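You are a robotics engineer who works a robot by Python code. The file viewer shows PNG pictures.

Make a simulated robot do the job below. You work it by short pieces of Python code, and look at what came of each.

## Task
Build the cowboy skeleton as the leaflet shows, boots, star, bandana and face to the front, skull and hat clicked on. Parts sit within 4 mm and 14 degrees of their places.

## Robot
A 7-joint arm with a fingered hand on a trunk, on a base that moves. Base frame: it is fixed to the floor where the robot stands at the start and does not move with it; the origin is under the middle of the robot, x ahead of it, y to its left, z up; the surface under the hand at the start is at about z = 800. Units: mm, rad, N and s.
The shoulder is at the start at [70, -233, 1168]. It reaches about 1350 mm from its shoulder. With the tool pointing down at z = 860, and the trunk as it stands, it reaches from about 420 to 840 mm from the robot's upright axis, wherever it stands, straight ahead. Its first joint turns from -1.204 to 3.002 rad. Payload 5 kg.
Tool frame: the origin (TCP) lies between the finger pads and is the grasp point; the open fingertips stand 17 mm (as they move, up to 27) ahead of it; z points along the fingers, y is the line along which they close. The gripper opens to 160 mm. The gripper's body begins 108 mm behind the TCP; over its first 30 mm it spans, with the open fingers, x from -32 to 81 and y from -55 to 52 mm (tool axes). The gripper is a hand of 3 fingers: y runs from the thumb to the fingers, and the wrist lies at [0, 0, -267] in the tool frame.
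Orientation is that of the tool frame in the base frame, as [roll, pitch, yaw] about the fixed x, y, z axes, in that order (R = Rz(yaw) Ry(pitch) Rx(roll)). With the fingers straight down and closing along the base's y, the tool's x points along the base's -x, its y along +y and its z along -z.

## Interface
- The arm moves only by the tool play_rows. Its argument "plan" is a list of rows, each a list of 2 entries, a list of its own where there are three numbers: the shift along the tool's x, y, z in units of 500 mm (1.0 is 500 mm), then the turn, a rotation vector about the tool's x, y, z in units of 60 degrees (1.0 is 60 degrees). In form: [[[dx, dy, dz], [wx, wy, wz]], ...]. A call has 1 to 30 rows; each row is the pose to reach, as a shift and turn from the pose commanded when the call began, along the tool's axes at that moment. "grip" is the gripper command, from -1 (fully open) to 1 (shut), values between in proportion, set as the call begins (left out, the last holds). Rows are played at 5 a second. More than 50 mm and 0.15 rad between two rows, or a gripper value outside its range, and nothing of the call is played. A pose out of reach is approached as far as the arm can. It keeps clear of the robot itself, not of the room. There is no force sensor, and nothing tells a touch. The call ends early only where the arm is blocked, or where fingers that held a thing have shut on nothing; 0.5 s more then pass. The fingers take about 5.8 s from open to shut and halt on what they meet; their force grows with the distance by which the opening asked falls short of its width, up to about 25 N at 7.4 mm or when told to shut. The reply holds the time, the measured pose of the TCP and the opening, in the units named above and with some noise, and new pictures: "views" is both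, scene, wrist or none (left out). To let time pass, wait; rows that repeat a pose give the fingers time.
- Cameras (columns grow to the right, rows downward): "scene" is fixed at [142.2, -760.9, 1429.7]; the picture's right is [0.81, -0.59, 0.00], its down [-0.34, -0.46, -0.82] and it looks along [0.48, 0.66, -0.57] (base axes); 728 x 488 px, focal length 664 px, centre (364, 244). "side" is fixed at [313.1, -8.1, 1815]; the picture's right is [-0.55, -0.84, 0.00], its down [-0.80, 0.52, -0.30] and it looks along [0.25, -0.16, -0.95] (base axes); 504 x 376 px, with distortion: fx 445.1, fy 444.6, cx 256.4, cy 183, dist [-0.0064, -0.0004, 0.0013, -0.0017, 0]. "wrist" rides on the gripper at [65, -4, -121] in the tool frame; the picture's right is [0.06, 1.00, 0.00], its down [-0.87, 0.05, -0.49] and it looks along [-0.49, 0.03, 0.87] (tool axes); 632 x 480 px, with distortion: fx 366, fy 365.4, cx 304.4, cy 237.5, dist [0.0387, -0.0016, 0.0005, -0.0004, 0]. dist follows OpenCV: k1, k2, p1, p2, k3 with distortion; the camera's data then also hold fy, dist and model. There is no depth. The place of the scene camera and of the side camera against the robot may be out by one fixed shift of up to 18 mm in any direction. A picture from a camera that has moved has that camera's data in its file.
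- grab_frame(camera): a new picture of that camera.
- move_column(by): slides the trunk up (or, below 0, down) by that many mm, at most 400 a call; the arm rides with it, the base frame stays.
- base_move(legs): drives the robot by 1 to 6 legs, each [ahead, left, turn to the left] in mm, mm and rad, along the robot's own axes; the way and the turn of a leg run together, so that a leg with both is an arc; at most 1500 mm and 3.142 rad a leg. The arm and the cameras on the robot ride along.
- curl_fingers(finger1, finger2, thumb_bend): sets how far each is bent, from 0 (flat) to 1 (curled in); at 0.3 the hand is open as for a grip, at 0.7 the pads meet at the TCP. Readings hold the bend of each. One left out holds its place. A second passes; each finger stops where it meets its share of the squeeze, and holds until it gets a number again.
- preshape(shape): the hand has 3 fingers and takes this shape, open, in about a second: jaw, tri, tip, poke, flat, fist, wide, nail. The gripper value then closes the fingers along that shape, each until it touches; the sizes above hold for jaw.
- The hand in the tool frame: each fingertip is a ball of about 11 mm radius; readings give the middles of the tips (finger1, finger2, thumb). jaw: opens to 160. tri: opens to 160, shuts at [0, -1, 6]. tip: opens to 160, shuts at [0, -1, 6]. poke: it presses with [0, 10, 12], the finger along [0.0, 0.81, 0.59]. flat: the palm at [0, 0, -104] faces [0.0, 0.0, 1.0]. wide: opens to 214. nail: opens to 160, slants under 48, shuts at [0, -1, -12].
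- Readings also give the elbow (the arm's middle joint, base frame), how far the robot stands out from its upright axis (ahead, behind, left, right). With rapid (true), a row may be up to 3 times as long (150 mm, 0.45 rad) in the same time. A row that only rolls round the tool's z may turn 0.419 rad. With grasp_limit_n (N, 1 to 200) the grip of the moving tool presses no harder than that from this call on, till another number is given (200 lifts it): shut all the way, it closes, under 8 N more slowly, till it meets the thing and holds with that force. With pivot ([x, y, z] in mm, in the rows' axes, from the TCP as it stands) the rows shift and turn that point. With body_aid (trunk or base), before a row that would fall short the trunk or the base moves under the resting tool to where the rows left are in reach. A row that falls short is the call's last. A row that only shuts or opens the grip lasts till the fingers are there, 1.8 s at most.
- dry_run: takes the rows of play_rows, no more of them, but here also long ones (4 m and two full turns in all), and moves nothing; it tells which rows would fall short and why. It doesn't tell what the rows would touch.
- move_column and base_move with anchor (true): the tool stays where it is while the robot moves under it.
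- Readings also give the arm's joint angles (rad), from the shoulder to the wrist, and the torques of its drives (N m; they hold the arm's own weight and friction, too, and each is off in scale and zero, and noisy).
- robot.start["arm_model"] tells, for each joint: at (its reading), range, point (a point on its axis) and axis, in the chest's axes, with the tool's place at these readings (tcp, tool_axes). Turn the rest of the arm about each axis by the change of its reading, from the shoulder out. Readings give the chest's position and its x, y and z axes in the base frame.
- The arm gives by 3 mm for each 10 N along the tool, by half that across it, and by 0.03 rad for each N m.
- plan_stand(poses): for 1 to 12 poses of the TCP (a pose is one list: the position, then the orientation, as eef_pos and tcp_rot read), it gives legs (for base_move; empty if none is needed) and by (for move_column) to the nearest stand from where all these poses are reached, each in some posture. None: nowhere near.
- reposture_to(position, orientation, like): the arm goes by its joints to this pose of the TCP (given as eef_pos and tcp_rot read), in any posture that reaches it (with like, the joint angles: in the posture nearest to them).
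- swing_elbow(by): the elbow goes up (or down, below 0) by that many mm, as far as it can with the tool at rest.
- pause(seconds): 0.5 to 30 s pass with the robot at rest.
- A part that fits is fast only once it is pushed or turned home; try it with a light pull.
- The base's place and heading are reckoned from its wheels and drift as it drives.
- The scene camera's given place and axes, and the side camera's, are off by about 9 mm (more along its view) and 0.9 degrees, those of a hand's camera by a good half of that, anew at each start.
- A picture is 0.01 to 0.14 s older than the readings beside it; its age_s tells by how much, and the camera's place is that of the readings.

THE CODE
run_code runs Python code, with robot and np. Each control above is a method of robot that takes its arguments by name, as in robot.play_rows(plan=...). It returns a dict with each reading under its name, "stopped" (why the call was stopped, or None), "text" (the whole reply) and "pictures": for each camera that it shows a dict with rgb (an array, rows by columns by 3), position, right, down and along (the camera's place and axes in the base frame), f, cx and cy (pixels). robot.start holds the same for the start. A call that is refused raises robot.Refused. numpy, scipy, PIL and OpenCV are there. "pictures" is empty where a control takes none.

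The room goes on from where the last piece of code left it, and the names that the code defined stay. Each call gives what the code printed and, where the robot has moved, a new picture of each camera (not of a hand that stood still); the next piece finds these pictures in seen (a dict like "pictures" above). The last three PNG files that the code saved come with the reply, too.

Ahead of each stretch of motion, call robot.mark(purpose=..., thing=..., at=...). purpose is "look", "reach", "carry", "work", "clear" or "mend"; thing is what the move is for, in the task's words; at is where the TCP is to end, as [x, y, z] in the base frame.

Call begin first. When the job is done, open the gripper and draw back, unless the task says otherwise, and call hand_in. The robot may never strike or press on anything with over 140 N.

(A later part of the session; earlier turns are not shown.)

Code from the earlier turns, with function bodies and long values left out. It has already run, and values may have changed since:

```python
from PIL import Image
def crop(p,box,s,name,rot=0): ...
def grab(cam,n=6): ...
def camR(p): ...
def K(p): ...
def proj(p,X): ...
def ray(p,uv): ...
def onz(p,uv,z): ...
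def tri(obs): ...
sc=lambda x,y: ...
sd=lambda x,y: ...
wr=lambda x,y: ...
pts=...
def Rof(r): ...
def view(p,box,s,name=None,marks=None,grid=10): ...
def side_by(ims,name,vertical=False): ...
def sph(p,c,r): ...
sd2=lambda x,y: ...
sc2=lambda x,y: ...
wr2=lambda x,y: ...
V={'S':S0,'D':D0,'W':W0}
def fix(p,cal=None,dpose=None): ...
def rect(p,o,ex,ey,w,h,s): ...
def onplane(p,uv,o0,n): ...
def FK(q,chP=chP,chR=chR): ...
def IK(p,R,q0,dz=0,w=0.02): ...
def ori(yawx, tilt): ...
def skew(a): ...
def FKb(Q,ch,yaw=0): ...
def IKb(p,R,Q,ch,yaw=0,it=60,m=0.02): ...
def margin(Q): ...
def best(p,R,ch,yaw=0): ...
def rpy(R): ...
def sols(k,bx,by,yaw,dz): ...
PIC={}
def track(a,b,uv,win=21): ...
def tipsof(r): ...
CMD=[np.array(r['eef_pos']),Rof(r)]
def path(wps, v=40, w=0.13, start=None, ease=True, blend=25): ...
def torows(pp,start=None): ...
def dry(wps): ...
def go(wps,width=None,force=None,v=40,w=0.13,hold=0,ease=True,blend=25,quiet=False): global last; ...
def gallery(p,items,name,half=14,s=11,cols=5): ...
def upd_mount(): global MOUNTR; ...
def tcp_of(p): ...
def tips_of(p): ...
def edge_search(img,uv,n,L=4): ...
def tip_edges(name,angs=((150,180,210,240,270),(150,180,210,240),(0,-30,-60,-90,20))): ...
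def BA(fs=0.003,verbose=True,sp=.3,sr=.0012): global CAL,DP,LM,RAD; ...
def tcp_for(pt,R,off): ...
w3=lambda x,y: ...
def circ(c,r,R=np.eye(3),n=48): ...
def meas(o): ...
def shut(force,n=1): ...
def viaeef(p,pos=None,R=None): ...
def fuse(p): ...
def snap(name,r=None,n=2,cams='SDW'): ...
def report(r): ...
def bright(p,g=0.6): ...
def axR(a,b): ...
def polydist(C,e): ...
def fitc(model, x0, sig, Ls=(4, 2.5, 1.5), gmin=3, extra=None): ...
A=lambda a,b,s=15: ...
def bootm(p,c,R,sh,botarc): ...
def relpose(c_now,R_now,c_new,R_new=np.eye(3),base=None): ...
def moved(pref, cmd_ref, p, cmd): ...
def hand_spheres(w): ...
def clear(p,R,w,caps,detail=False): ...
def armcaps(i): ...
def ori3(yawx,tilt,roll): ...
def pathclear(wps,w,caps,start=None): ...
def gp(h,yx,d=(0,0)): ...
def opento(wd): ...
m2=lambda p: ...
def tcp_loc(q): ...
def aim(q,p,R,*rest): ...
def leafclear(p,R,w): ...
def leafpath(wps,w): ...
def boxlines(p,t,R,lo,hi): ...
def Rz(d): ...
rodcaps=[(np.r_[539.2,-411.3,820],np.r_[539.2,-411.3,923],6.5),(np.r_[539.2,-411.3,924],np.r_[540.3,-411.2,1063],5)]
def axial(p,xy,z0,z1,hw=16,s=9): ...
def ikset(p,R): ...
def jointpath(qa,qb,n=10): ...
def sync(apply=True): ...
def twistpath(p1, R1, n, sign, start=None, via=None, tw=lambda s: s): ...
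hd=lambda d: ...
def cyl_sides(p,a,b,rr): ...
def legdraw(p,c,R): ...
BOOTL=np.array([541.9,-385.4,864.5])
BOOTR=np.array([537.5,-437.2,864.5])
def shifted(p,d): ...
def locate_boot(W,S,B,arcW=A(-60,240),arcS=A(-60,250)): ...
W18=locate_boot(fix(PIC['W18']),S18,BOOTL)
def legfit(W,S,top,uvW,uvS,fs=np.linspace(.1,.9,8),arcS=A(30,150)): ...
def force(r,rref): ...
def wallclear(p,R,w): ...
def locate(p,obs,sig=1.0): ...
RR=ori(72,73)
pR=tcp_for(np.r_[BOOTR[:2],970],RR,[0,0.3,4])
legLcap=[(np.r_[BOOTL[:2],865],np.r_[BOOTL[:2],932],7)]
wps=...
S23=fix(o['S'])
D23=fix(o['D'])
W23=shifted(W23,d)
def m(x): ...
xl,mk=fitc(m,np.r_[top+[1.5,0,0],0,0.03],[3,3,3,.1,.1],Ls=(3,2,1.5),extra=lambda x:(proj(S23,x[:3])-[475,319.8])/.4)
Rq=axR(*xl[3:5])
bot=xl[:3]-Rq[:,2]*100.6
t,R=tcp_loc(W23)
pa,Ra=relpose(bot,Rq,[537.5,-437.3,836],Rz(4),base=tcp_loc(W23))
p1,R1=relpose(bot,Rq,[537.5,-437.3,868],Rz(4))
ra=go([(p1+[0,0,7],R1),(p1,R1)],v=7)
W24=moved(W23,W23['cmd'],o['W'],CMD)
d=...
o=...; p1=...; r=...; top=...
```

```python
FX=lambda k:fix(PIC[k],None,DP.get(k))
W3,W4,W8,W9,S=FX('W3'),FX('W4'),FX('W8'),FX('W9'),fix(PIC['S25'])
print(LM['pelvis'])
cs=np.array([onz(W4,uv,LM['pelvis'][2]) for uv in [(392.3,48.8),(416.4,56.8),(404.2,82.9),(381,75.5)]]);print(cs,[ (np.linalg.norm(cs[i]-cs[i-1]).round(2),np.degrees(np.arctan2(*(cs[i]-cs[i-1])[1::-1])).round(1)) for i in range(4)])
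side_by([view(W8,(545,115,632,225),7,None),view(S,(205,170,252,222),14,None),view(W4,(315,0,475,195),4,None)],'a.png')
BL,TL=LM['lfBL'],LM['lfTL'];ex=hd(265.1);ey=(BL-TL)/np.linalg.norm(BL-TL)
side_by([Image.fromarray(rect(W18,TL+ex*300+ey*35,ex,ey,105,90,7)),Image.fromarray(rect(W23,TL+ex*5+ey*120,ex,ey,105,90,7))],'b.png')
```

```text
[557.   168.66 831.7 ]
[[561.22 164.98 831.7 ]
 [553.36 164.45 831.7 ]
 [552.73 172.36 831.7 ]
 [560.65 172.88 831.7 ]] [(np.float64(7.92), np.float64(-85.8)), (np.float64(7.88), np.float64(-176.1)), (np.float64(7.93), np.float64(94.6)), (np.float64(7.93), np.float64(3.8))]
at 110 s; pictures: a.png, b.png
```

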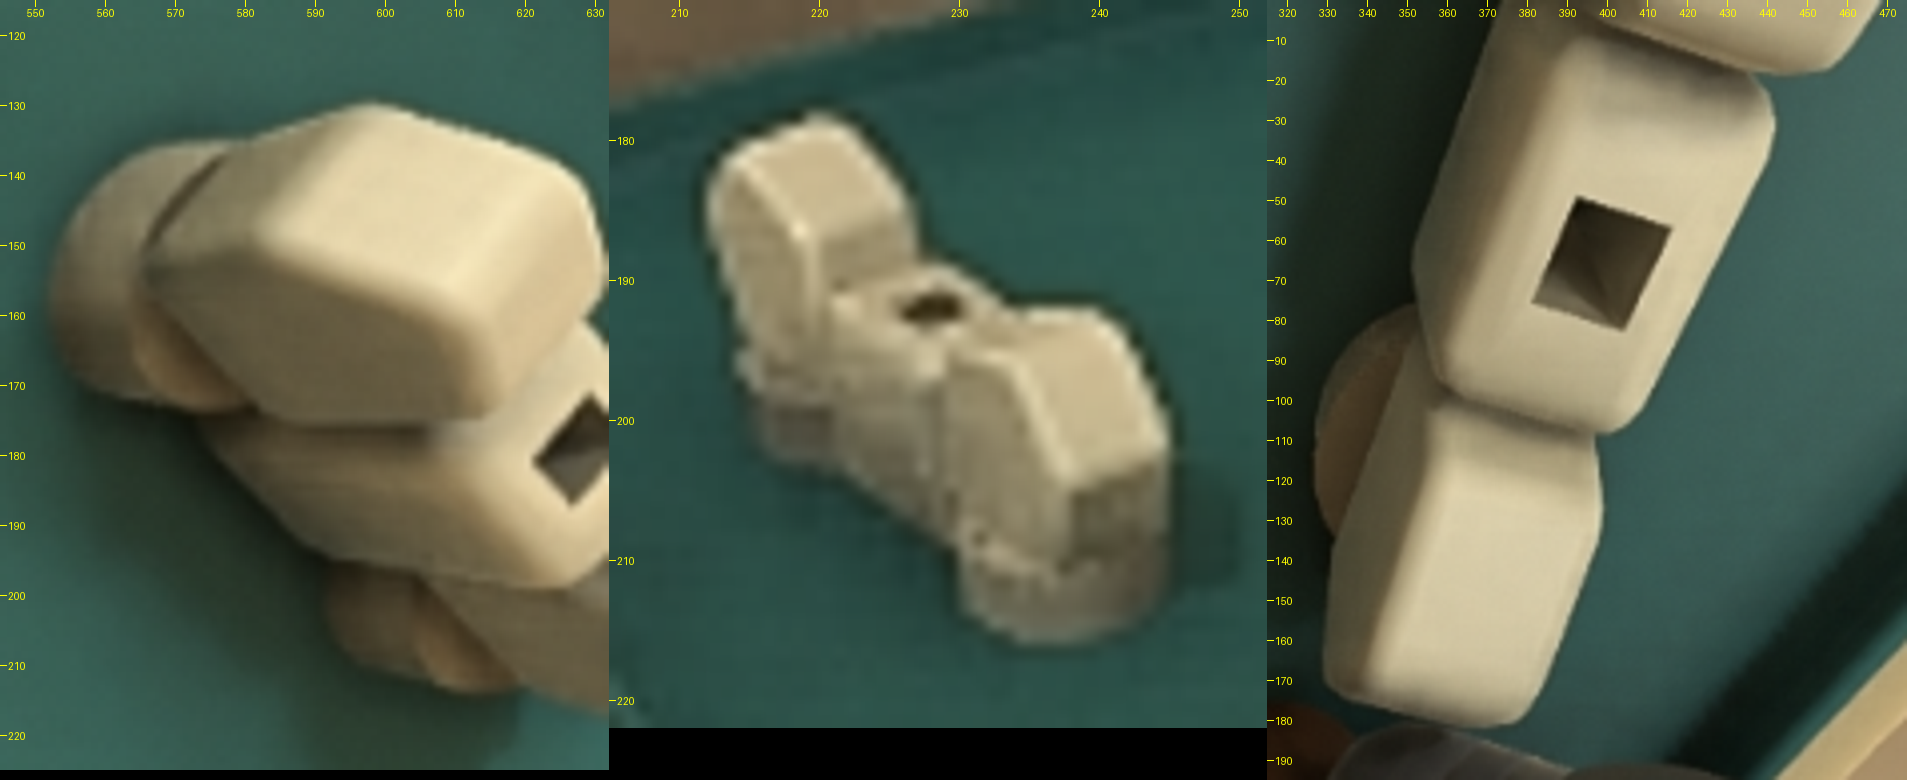

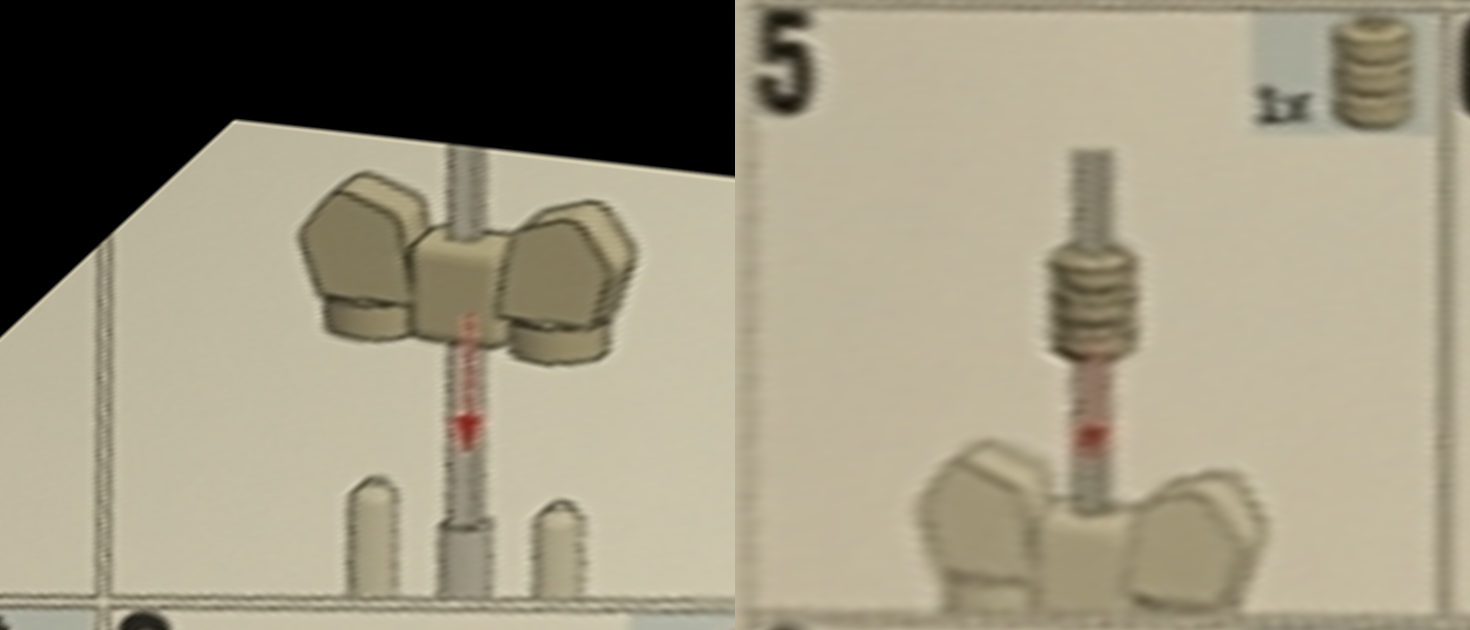

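```python
legRcap=[(np.r_[BOOTR[:2],865],np.r_[BOOTR[:2],932],6.2)]
PEL=LM['pelvis'].copy();Rg=ori(94.1,28);pg=tcp_for(PEL+hd(94.1)*3.5-[0,0,6],Rg,[0,-0.5,5])
w1=[(CMD[0]-hd(76)*30+[0,0,10],CMD[1],14),([480,-480,985],ori(76,62))]
w2=[([435,-400,1000],ori(78,52)),([470,-100,990],ori(86,36)),(pg+[-5,-25,100],Rg),(pg+[0,0,48],Rg,25)]
print(pathclear([a[:2] for a in w1+w2],28,rodcaps+legLcap+legRcap),leafpath(w1+w2,30),wallclear(pg,Rg,45))
Rp=ori(85.1,28)
dry(w1+w2+[(pg,Rg),(pg+[0,0,80],Rg),([540,-300,1110],Rp),([540,-411,1110],Rp),([540,-411,950],Rp)])
```

```text
(6.2, 3, array([15.  , 24.47,  5.81, 10.7 ]), array([ 534.41, -445.04,  919.64])) 78.00138459733436 85.87809980951859
every row is in reach
fingertips at the last pose, as now bent (base frame): [[555.0, -396.0, 952.0], [554.0, -423.0, 937.0], [526.0, -408.0, 945.0]]
at 110 s; pictures: scene, wrist, side
```

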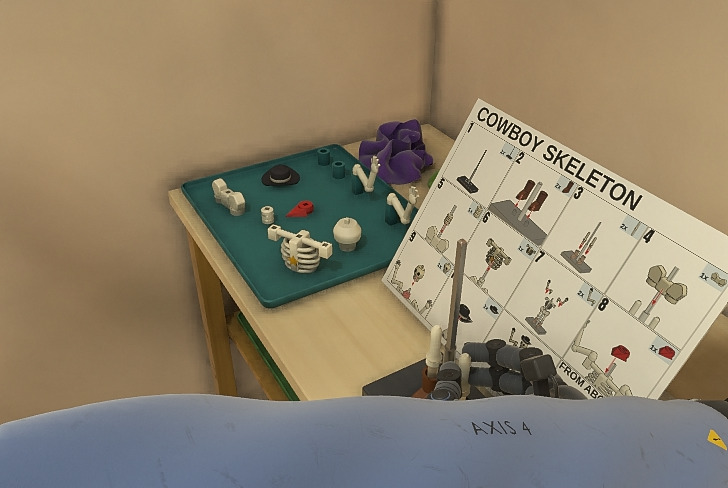

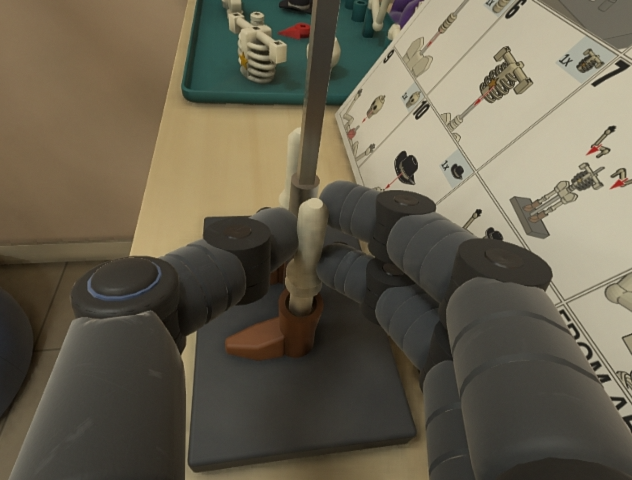

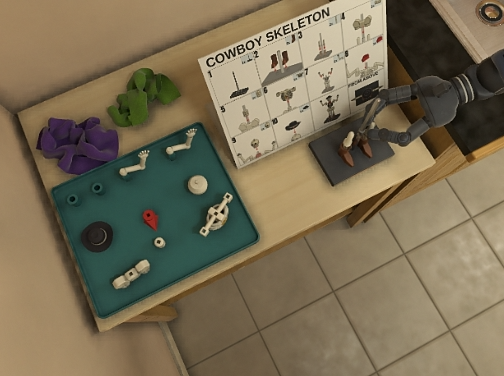

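```python
robot.mark(purpose='clear',thing='second leg bone',at=[480,-480,985])
r=opento(26)
r=go(w1)
robot.mark(purpose='reach',thing='pelvis',at=pg.tolist())
r=go(w2,v=45,width=42)
o=snap('26',r)
W26=fix(o['W']);S26=fix(o['S']);D26=fix(o['D'])
def sq(c,a,R):
    return np.array(c)+np.array([[1,1],[1,-1],[-1,-1],[-1,1],[1,1]])*a/2@R[:,:2].T
def sqm(p,c,a,R,sides=(0,1,2,3)):
    q=sq(c,a,R);return [(p,q[i:i+2],('t',np.linspace(.18,.82,6))) for i in sides]
xh,mk=fitc(lambda x:sqm(shifted(W26,x[:3]),PEL,7.9,Rz(x[3])),[0,0,0,4.1],[1.5,1.5,1,5],Ls=(5,2.5,1.5))
W26=shifted(W26,xh[:3])
side_by([view(W26,(220,80,400,360),4,None,[proj(W26,sq(PEL,7.9,Rz(xh[3])))]),view(S26,(395,310,490,455),7.5,None,legdraw(S26,np.r_[BOOTR[:2],937],np.eye(3))[:2]+legdraw(S26,np.r_[BOOTL[:2],937],np.eye(3))[:2])],'a.png')
```

```text
t 111.0 pos [535.8, -438.3, 918.6] err [-0.44 -0.61  1.49] mrad [2. 4. 2.] w 24.6 stopped None
   q [-0.848, 0.956, 0.684, 1.075, -1.11, 1.018, 1.585] elbow [80.2, -611.8, 1279.6] tq [-9.92, 36.25, 14.13, 5.46, 0.48, 1.26, -0.5] trunk 50.0
t 113.0 pos [480.9, -481.9, 986.9] err [ 0.9 -1.9  1.9] mrad [-4.  2.  2.] w 25.0 stopped None
   q [-1.087, 0.86, 1.007, 1.316, -1.201, 0.817, 1.691] elbow [-1.1, -652.3, 1326.0] tq [-17.15, 23.33, 16.97, 6.64, 0.83, 1.23, -0.51] trunk 50.0
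t 118.8 pos [558.9, 169.2, 878.4] err [ 1.49 -0.65  0.28] mrad [ 2. -1. -0.] w 41.8 stopped None
   q [0.358, 0.97, -0.421, 1.606, -1.187, -0.243, 2.36] elbow [330.0, -353.9, 1203.5] tq [30.49, 35.43, 16.35, 11.28, 1.7, 0.29, -0.49] trunk 50.0
tips [[14.7, 32.5, 5.9], [-15.7, 31.2, 5.9], [-0.1, -33.9, 5.0]] cam tcp err [ 1.57 -2.54 -1.78] [ 3.42 -0.74  2.86]
fit [-0.028, 0.088, 5.011, 4.363] 
 sd [0.091, 0.099, 2.46, 1.488] n 24 rms px 0.53
at 119 s; pictures: scene, wrist, side, a.png
```

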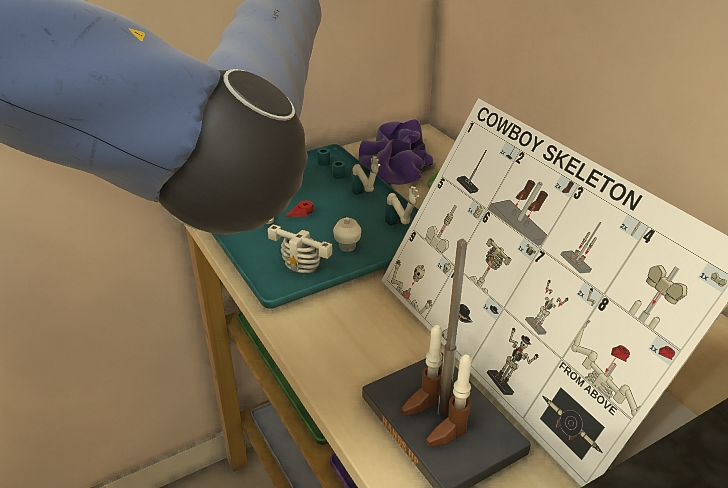

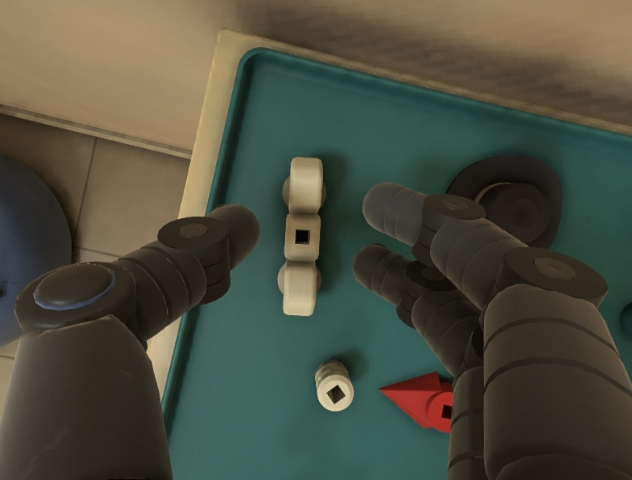

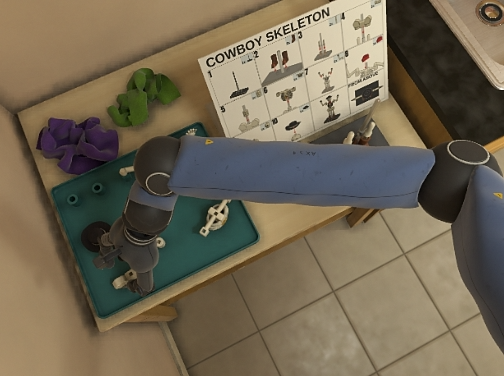

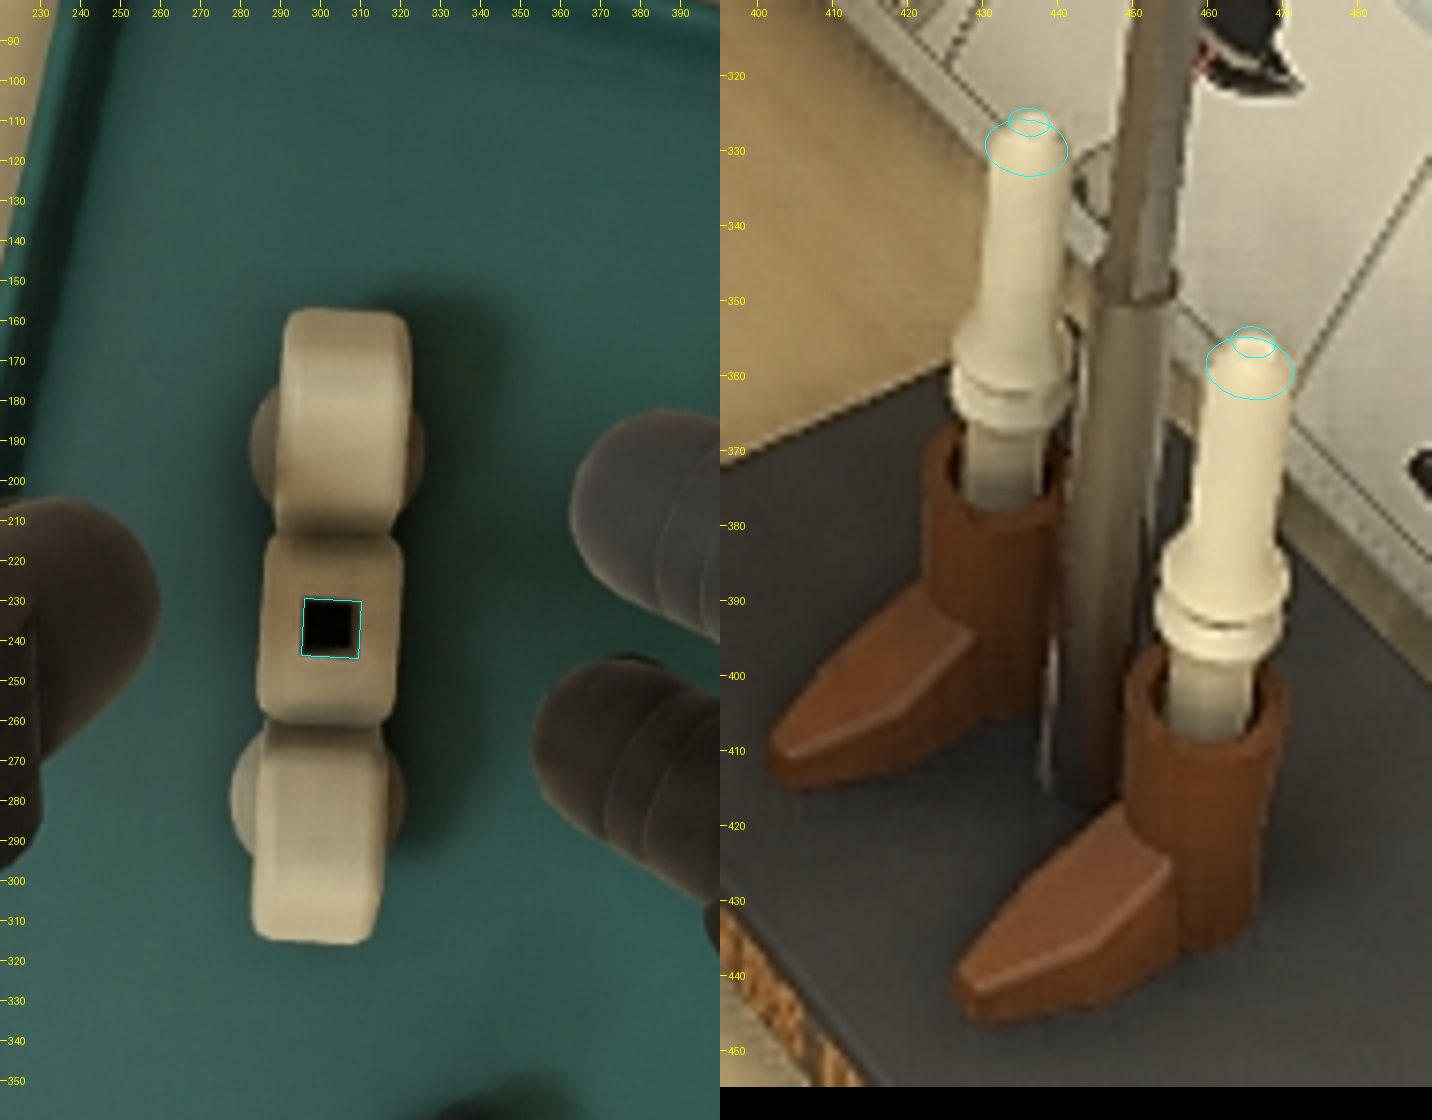

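```python
W26=fix(PIC['W26'])
xs,mks=fitc(lambda x:sqm(W26,np.r_[x[:2],LM['spine'][2]],x[3],Rz(x[2])),np.r_[onz(W26,(336.4,394.3),LM['spine'][2])[:2],40,7.9],[2,2,10,.3],Ls=(3,2,1.5))
W26=locate(W26,[(PEL,(302.9,237.0)),(LM['spine'],proj(W26,np.r_[xs[:2],LM['spine'][2]]))])
SPINEYAW=xs[2]
r=go([aim(W26,pg,Rg)],v=13,width=36)
r=shut(12)
o=snap('27',r)
W27=moved(W26,W26['cmd'],o['W'],CMD)
side_by([view(W27,(240,110,390,360),4.5,None,[proj(W27,sq(PEL,7.9,Rz(4.2)))]+[proj(W27,circ(PEL+hd(94.2)*26*s-[0,0,18],12.6)) for s in(1,-1)]),view(PIC['W26'],(310,360,365,420),9,None,[proj(fix(PIC['W26']),sq(np.r_[xs[:2],LM['spine'][2]],7.9,Rz(xs[2])))])],'a.png')
```

```text
fit [586.655, 84.557, 42.735, 7.652] 
 sd [0.058, 0.058, 1.378, 0.08] n 24 rms px 0.07
locate [ 0.28 -0.09  0.54] [-0.4   0.04  0.42 -0.03]
t 120.6 pos [557.8, 171.5, 831.4] err [ 2.19 -0.03  1.07] mrad [0. 1. 3.] w 35.4 stopped None
   q [0.344, 0.932, -0.447, 1.538, -1.14, -0.257, 2.292] elbow [323.3, -341.6, 1182.8] tq [28.01, 34.35, 14.18, 10.79, 1.57, 0.25, -0.57] trunk 50.0
t 122.0 pos [558.0, 171.3, 831.1] err [ 2.39 -0.23  0.77] mrad [-1.  1.  3.] w 15.0 stopped None
   q [0.344, 0.932, -0.447, 1.538, -1.141, -0.257, 2.292] elbow [318.8, -343.4, 1184.4] tq [28.34, 33.94, 13.59, 11.34, 0.94, 0.3, -0.52] trunk 50.0
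tips [[14.8, 16.9, 5.7], [-15.4, 19.1, 6.0], [0.2, -18.6, 4.0]] cam tcp err [-0.51 -1.13  1.29] [0.39 3.28 4.29]
at 122 s; pictures: scene, wrist, side, a.png
```

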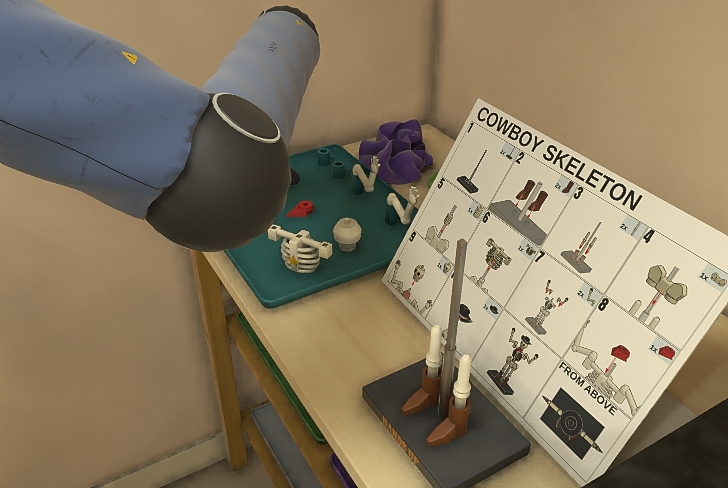

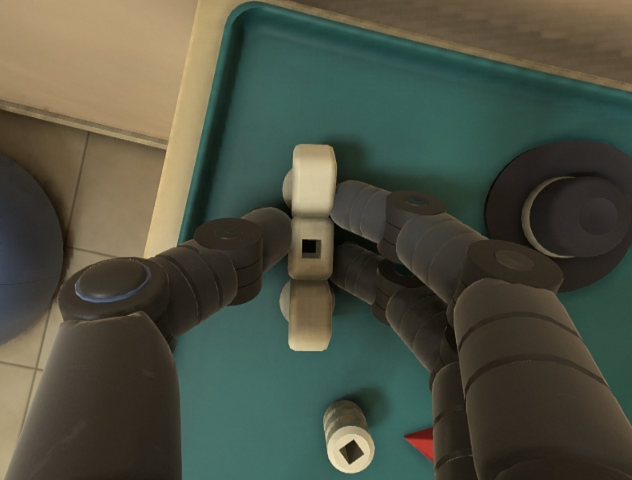

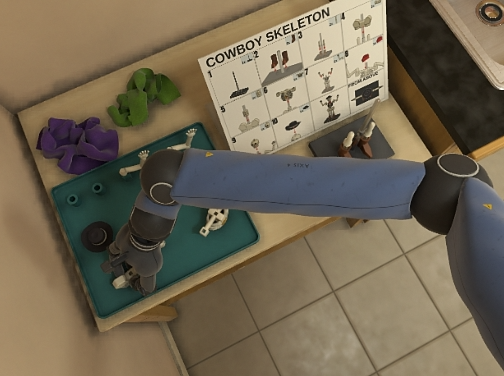

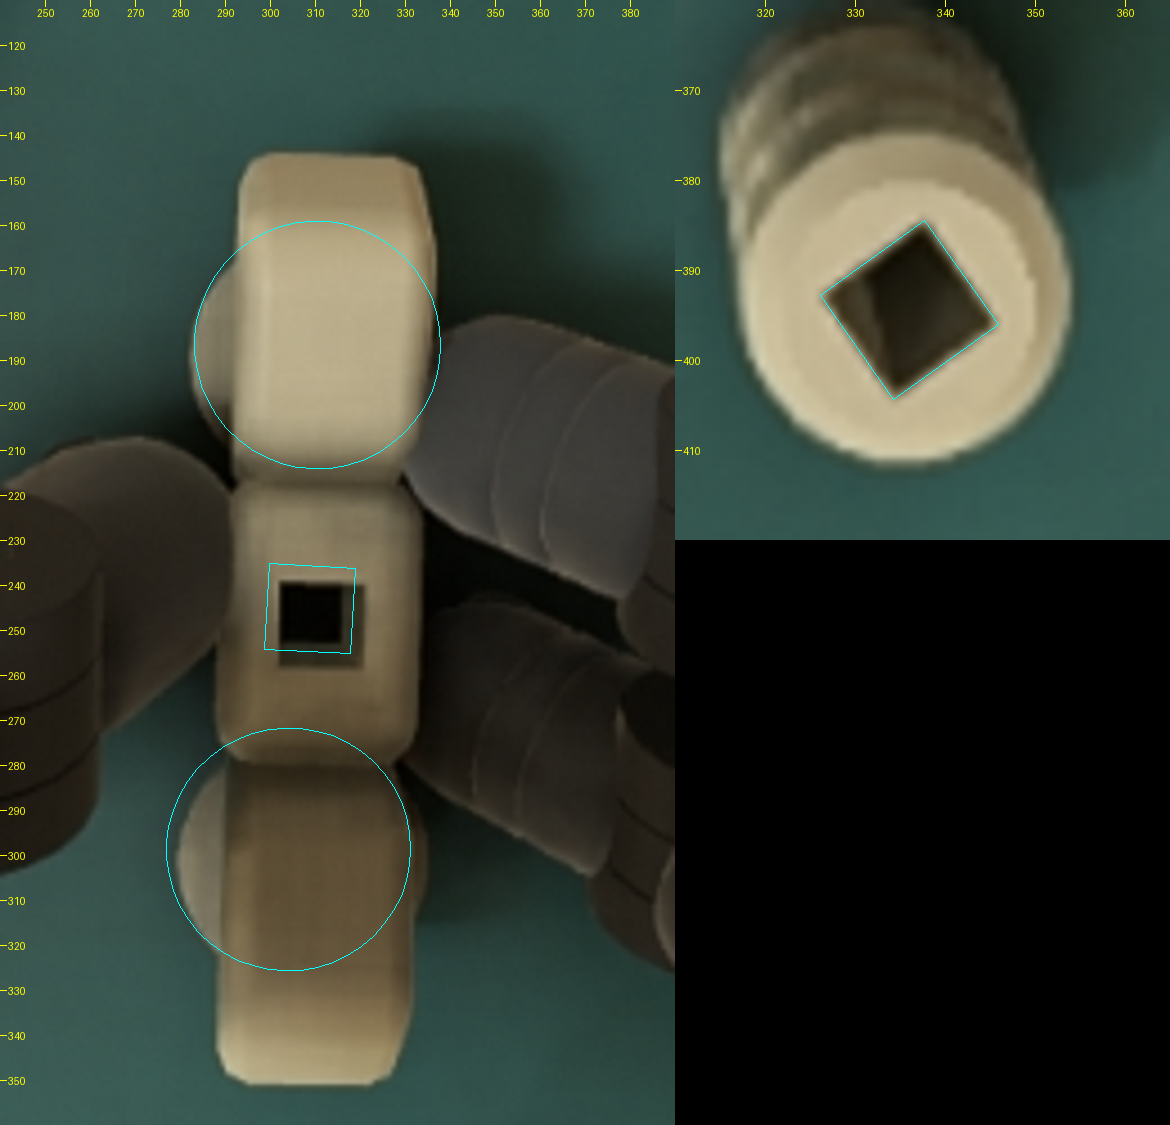

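```python
ROD=LM['rodtop'].copy();SY=-4.9
def poseR(x): return axR(x[3],x[4])@Rz(x[5])
xh,mk=fitc(lambda x:sqm(W27,x[:3],7.75,poseR(x)),np.r_[onz(W27,(311.3,248.7),PEL[2]),0,0,6.5],[2,2,.5,.001,.001,5],Ls=(2,1.5))
p1,R1=relpose(xh[:3]-[0,0,28],Rz(xh[5]),ROD+[0,0,13],Rz(SY))
wps=[(CMD[0]+[0,0,35],CMD[1],14),([545,60,990],CMD[1]),([540,-230,1130],R1),(p1+[0,15,15],R1,30),(p1,R1,15)]
print(pathclear([a[:2] for a in wps],15,rodcaps));dry(wps+[(p1-[0,0,155],R1)])
robot.mark(purpose='carry',thing='pelvis',at=(p1-[0,0,153]).tolist())
r=go(wps,v=44)
o=snap('28',r)
W28=fix(o['W']);S28=fix(o['S']);D28=fix(o['D'])
side_by([view(bright(W28),(285,222,340,277),12,None,[proj(W28,sq(ROD,4.5,Rz(SY)))],grid=5),view(S28,(415,165,520,275),8,None,[proj(S28,ROD)])],'a.png')
```

```text
fit [558.291, 167.213, 831.705, 0.0, -0.0, 6.114] 
 sd [0.049, 0.053, 0.461, 0.001, 0.001, 1.013] n 24 rms px 0.09
(19.6, 1, array([-15.  ,  18.  ,   5.62,  10.7 ]), array([ 538.71, -406.42, 1105.94]))
every row is in reach
fingertips at the last pose, as now bent (base frame): [[558.0, -393.0, 952.0], [557.0, -419.0, 938.0], [522.0, -403.0, 947.0]]
t 127.8 pos [538.4, -406.7, 1104.3] err [-0.31 -0.28 -1.64] mrad [ 2.  2. -0.] w 15.1 stopped None
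   q [0.234, 2.136, -1.335, 1.766, -0.01, 0.661, 2.634] elbow [209.4, -520.6, 1765.4] tq [2.54, 51.83, 8.07, -4.41, 1.74, -0.01, -0.51] trunk 50.0
tips [[14.8, 16.9, 5.7], [-14.8, 18.1, 5.8], [-0.3, -19.0, 3.7]] cam tcp err [-0.4  -1.26 -1.71] [ 3.39  2.98 -2.42]
at 128 s; pictures: scene, wrist, side, a.png
```

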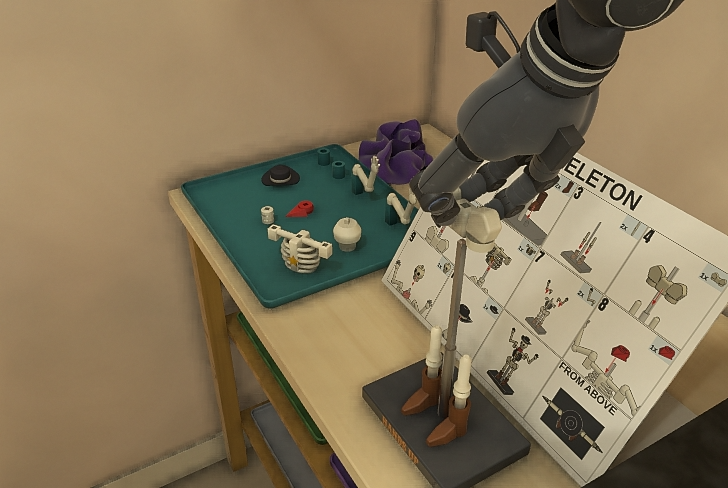

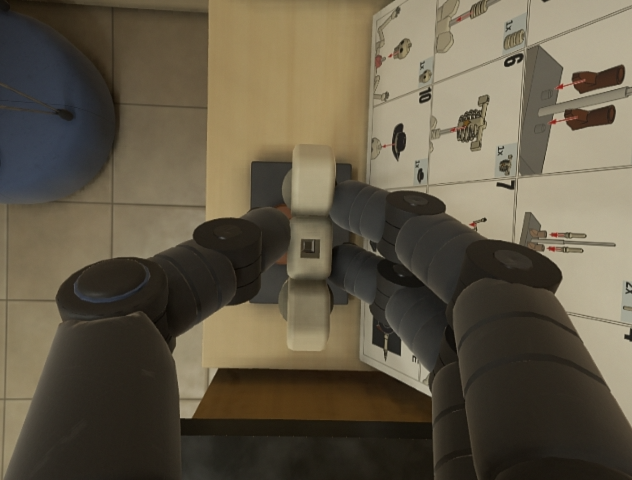

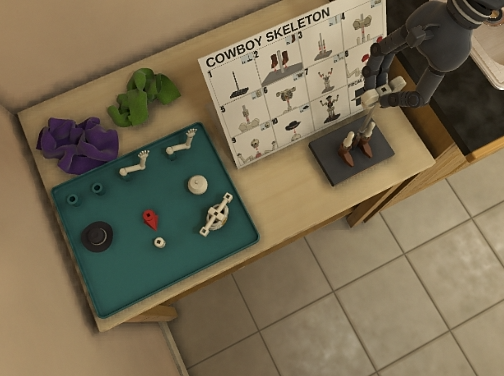

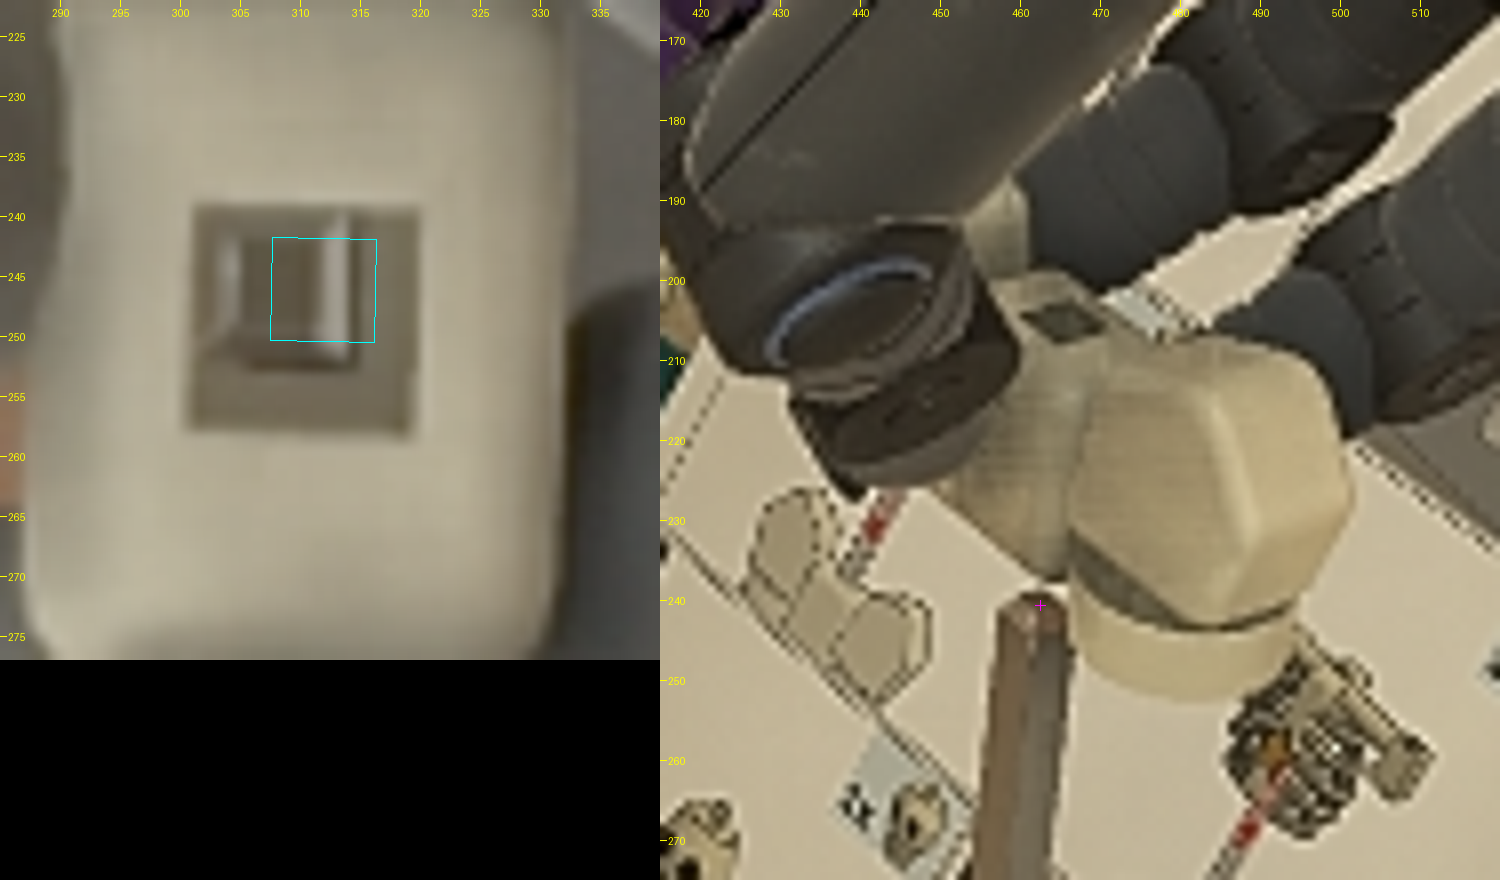

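```python
V['W28']=PIC['W28'];pts['rodtop']['W28']=(308.5,245.7);pts['held28']={'W28':(310.2,248.7),'S':(465.3,205.2)}
V['W26']=PIC['W26'];pts['pelvis']['W26']=(302.9,237.0);pts['spine']['W26']=tuple(proj(fix(PIC['W26']),np.r_[xs[:2],LM['spine'][2]]))
BA(sp=0.8,sr=0.002,verbose=False);print({k:LM[k] for k in('bootR','collar','rodtop','held28','spine')})
W28=FX('W28');S28=FX('S28');ROD=LM['rodtop'].copy()
xh,mk=fitc(lambda x:sqm(W28,x[:3],7.75,poseR(x)),np.r_[LM['held28'],0,0,SY],[2,2,.1,.001,.001,5],Ls=(1.5,1.2))
for dep in (23,25.5,28):
    zb=xh[2]-dep;c=onz(W28,(315,253),zb)-Rz(SY)@np.array([3.875,-3.875,0]);print(dep,c,(xh[:3]-c)/dep)
print('rod tip',onz(W28,(308.5,245.7),ROD[2]),'cam',W28['position'])
def pelm(p,c,R,sh):
    return [(p,circ(c+R@[0,26,-18],sh,R),A(150,210,10)),(p,circ(c+R@[0,-26,-18],sh,R),A(140,220,10))]
W26=FX('W26')
x26,mk26=fitc(lambda x:pelm(W26,LM['pelvis'],Rz(x[0]),x[1]),[4.2,12.6],[2,1],Ls=(2,1.5))
x28,mk28=fitc(lambda x:pelm(W28,xh[:3],axR(0,x[1])@Rz(x[0]),x26[1]),[SY,0],[3,.1],Ls=(3,1.5))
def pel_draw(p,c,R):
    return [proj(p,circ(c+R@[0,-26,z],12.4,R)) for z in(-18,-28)]+[proj(p,sq(c,7.75,R)),proj(p,c+np.array([[-10,12,-28],[-10,-12,-28]])@R.T)]
side_by([view(bright(W28),(240,140,370,360),4.5,None,mk28(W28)+[proj(W28,np.array([LM['cFL'],LM['cBL']]))]),view(S28,(435,185,510,265),11,None,pel_draw(S28,xh[:3],Rz(SY)))],'a.png')
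```

```text
cost 42.23566724898352 160 rad [10.62 12.03]
[[ 18.72  -0.21   2.12  -0.63   0.36  -0.22   0.08]
 [ -6.81 -12.93   9.69  -0.19  -0.4   -0.84   0.02]
 [ -2.16  -5.51 -16.34  -0.55  -0.17  -0.22  -0.06]]
sd [0.48 0.47 0.75 0.11 0.11 0.09 0.24]
W1 [ 0.04  0.56  0.13 -0.49 -0.73 -1.45]
W2 [ 0.1  -0.45  0.12  0.07  1.28  0.83]
W3 [-0.17 -0.18 -0.79 -0.39 -0.2   0.37]
W5 [ 0.16  0.21  0.11  0.52 -1.07  0.09]
W4 [ 0.71 -0.5  -0.34 -0.41 -0.57 -0.  ]
W8 [-0.22 -0.31  0.35 -0.06  0.35  0.12]
W10 [ 0.18  0.02  0.11 -0.11 -0.22  0.03]
W15 [-0.06 -0.39 -0.61  0.42  0.49 -1.19]
W16 [-0.04  0.32 -0.47 -0.03  0.47  0.25]
W28 [ 0.98 -0.17  0.04 -0.2  -1.02  0.05]
W26 [-0.02 -0.17  0.15 -0.31 -0.03  0.4 ]
{'bootR': array([ 537.24, -437.12,  864.78]), 'collar': array([ 539.32, -411.08,  926.78]), 'rodtop': array([ 540.18, -411.11, 1066.5 ]), 'held28': array([ 539.52, -410.01, 1105.98]), 'spine': array([587.03,  84.2 , 829.48])}
fit [539.588, -409.991, 1105.997, -0.0, -0.0, -5.153] 
 sd [0.05, 0.05, 0.102, 0.001, 0.001, 1.123] n 24 rms px 0.19
23 [ 538.95 -409.6  1083.  ] [ 0.03 -0.02  1.  ]
25.5 [ 539.07 -409.81 1080.5 ] [ 0.02 -0.01  1.  ]
28 [ 539.19 -410.01 1078.  ] [0.01 0.   1.  ]
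rod tip [ 540.13 -411.1  1066.5 ] cam [ 534.17 -399.62 1257.  ]
fit [4.318, 13.045] 
 sd [0.131, 0.055] n 16 rms px 0.1
fit [-5.669, 0.013] 
 sd [0.111, 0.003] n 16 rms px 0.34
at 128 s; pictures: a.png
```

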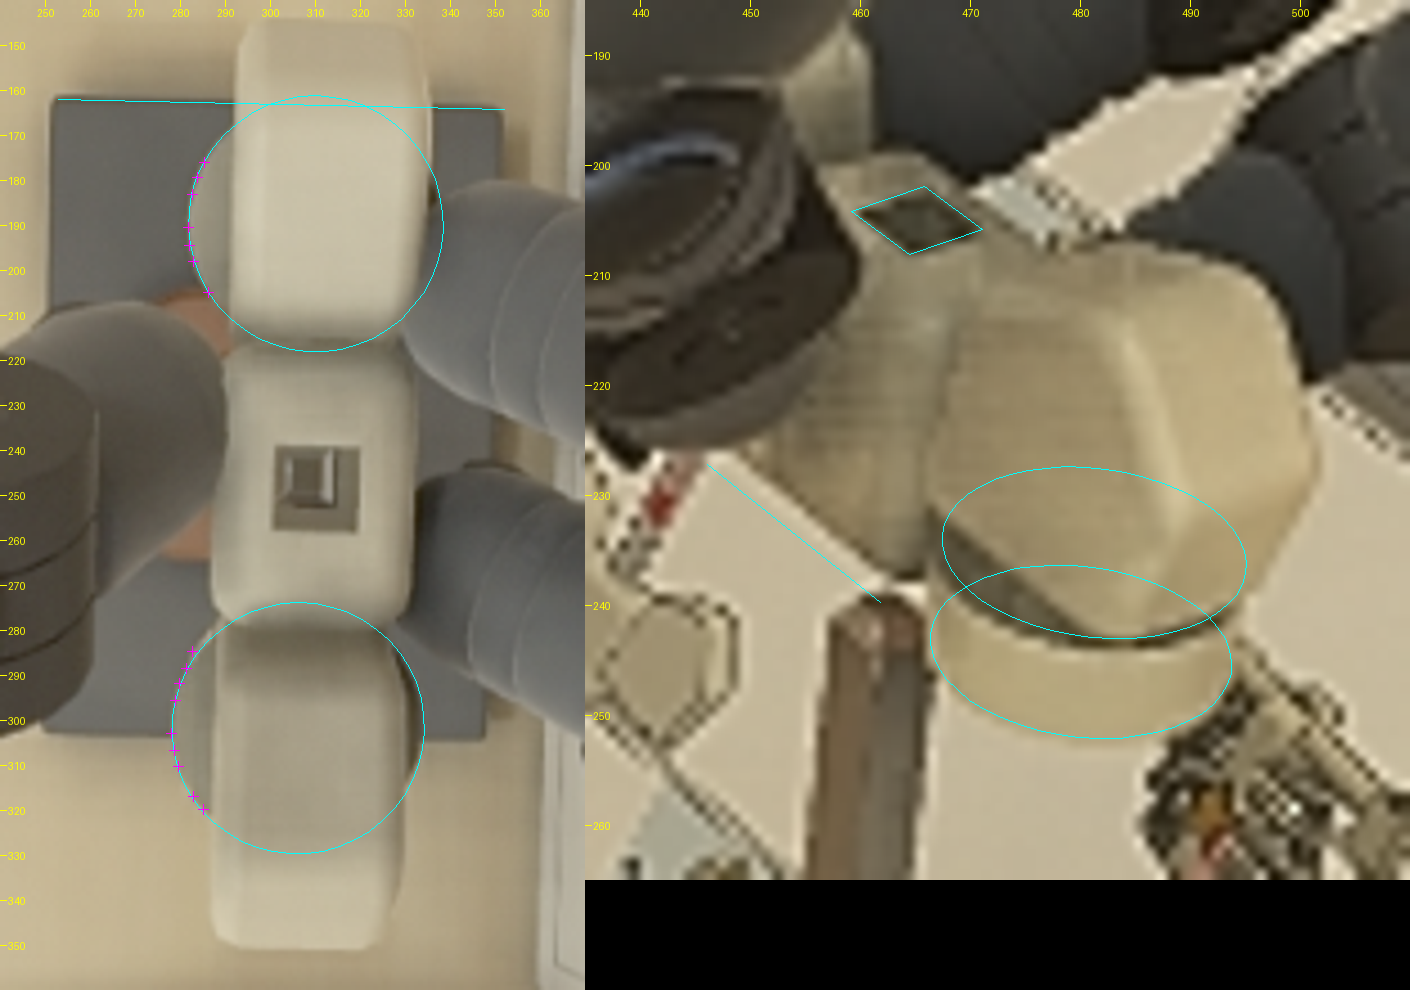

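```python
COL=LM['collar'].copy()
def rodat(z): return COL+(ROD-COL)*(z-COL[2])/(ROD[2]-COL[2])
RROD=axR(0,0.005)@Rz(SY)
bot=np.array([539.1,-409.85,1078]);Rq=axR(0.004,0.016)@Rz(-5.6);base=[CMD[0].copy(),CMD[1].copy()]
at=lambda z,v=None:relpose(bot,Rq,rodat(z),RROD,base=base)+((v,) if v else ())
ra=go([at(1070)],v=4)
r=go([at(1052)],v=4);f=force(r,ra);print('force',f)
o=snap('29',r)
view(bright(o['W']),(285,222,340,277),12,'a.png',grid=5)
```

```text
t 128.7 pos [539.4, -409.6, 1097.1] err [-0.06 -2.02 -0.82] mrad [-3.  4.  3.] w 15.1 stopped None
   q [0.223, 2.128, -1.332, 1.761, -0.01, 0.651, 2.611] elbow [212.3, -518.1, 1760.2] tq [3.32, 52.3, 7.73, -4.31, 1.84, 0.08, -0.56] trunk 50.0
t 130.3 pos [540.5, -409.0, 1079.5] err [ 1.15 -1.42 -0.42] mrad [-3.  4.  3.] w 15.1 stopped None
   q [0.223, 2.103, -1.34, 1.752, -0.009, 0.637, 2.601] elbow [218.5, -523.8, 1750.5] tq [3.47, 52.03, 7.21, -5.26, 1.91, -0.14, -0.54] trunk 50.0
force [-0.81  0.4   0.33]
tips [[15.0, 17.1, 7.4], [-14.8, 18.1, 5.8], [-0.3, -19.0, 3.7]] cam tcp err [ 0.01 -3.03 -0.34] [-0.77  3.62  2.96]
at 130 s; pictures: scene, wrist, side, a.png
```

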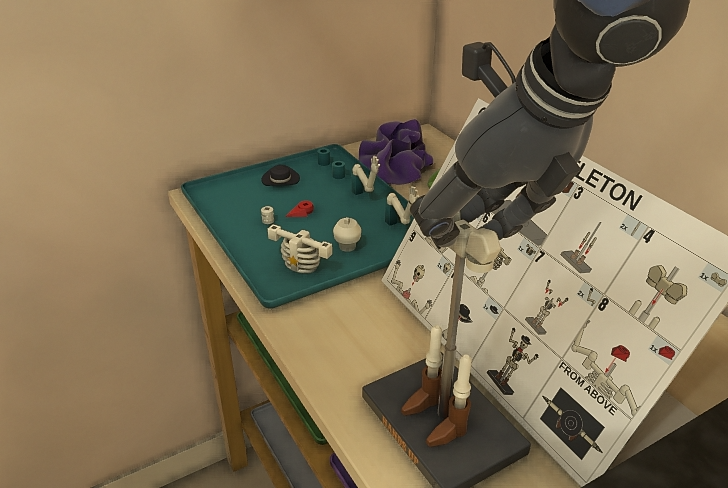

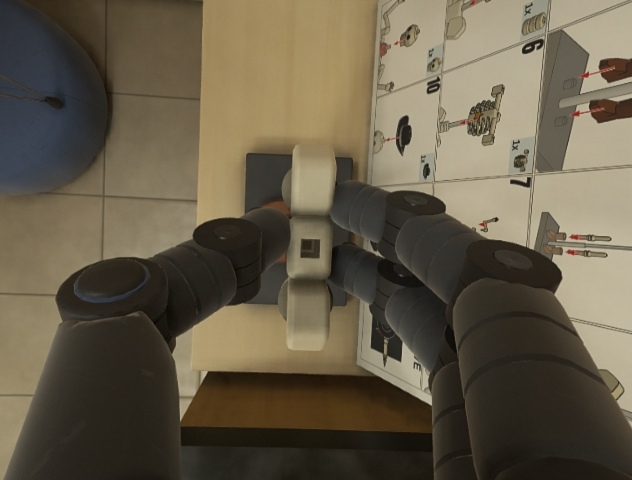

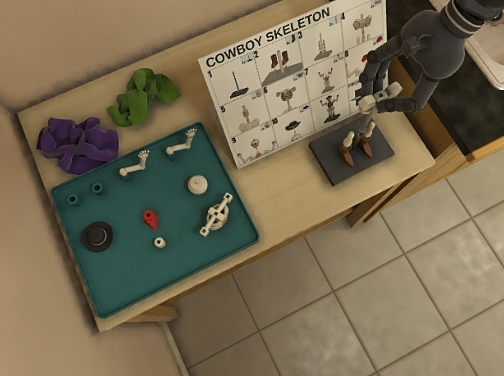

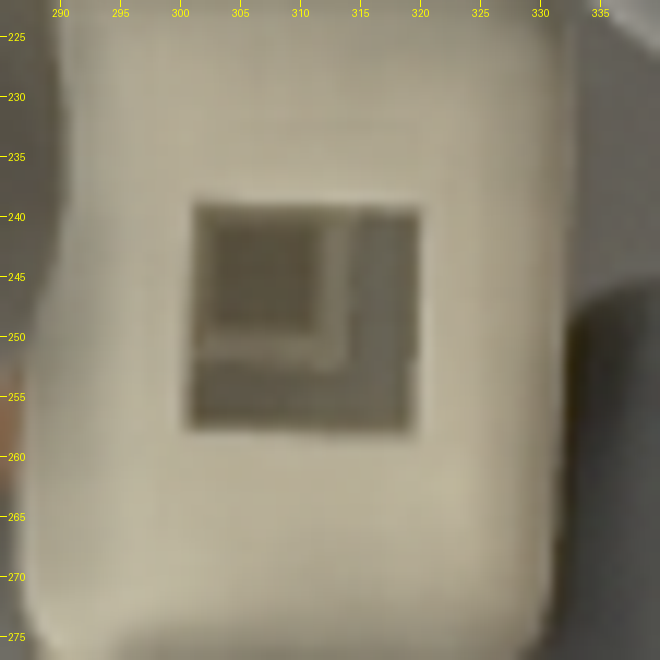

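```python
base[0]=base[0]+[-0.5,0.5,0]
ra=go([at(940)],v=14)
o=snap('30',ra)
S30=fix(o['S'])
view(S30,(405,225,505,400),6.5,'a.png',pel_draw(S30,rodat(968),RROD)[:2]+[proj(S30,ROD)])
```

```text
t 132.9 pos [538.3, -408.2, 966.2] err [ 0.15 -1.14 -1.71] mrad [-1.  3.  4.] w 15.6 stopped None
   q [0.206, 1.932, -1.384, 1.667, 0.023, 0.553, 2.557] elbow [259.3, -531.5, 1660.7] tq [3.8, 53.72, 6.19, -2.05, 1.58, 0.24, -0.53] trunk 50.0
tips [[14.7, 17.0, 6.2], [-14.8, 18.1, 5.8], [-0.3, -19.0, 3.7]] cam tcp err [-0.33 -1.51 -1.23] [-2.68  3.22  2.83]
at 133 s; pictures: scene, wrist, side, a.png
```

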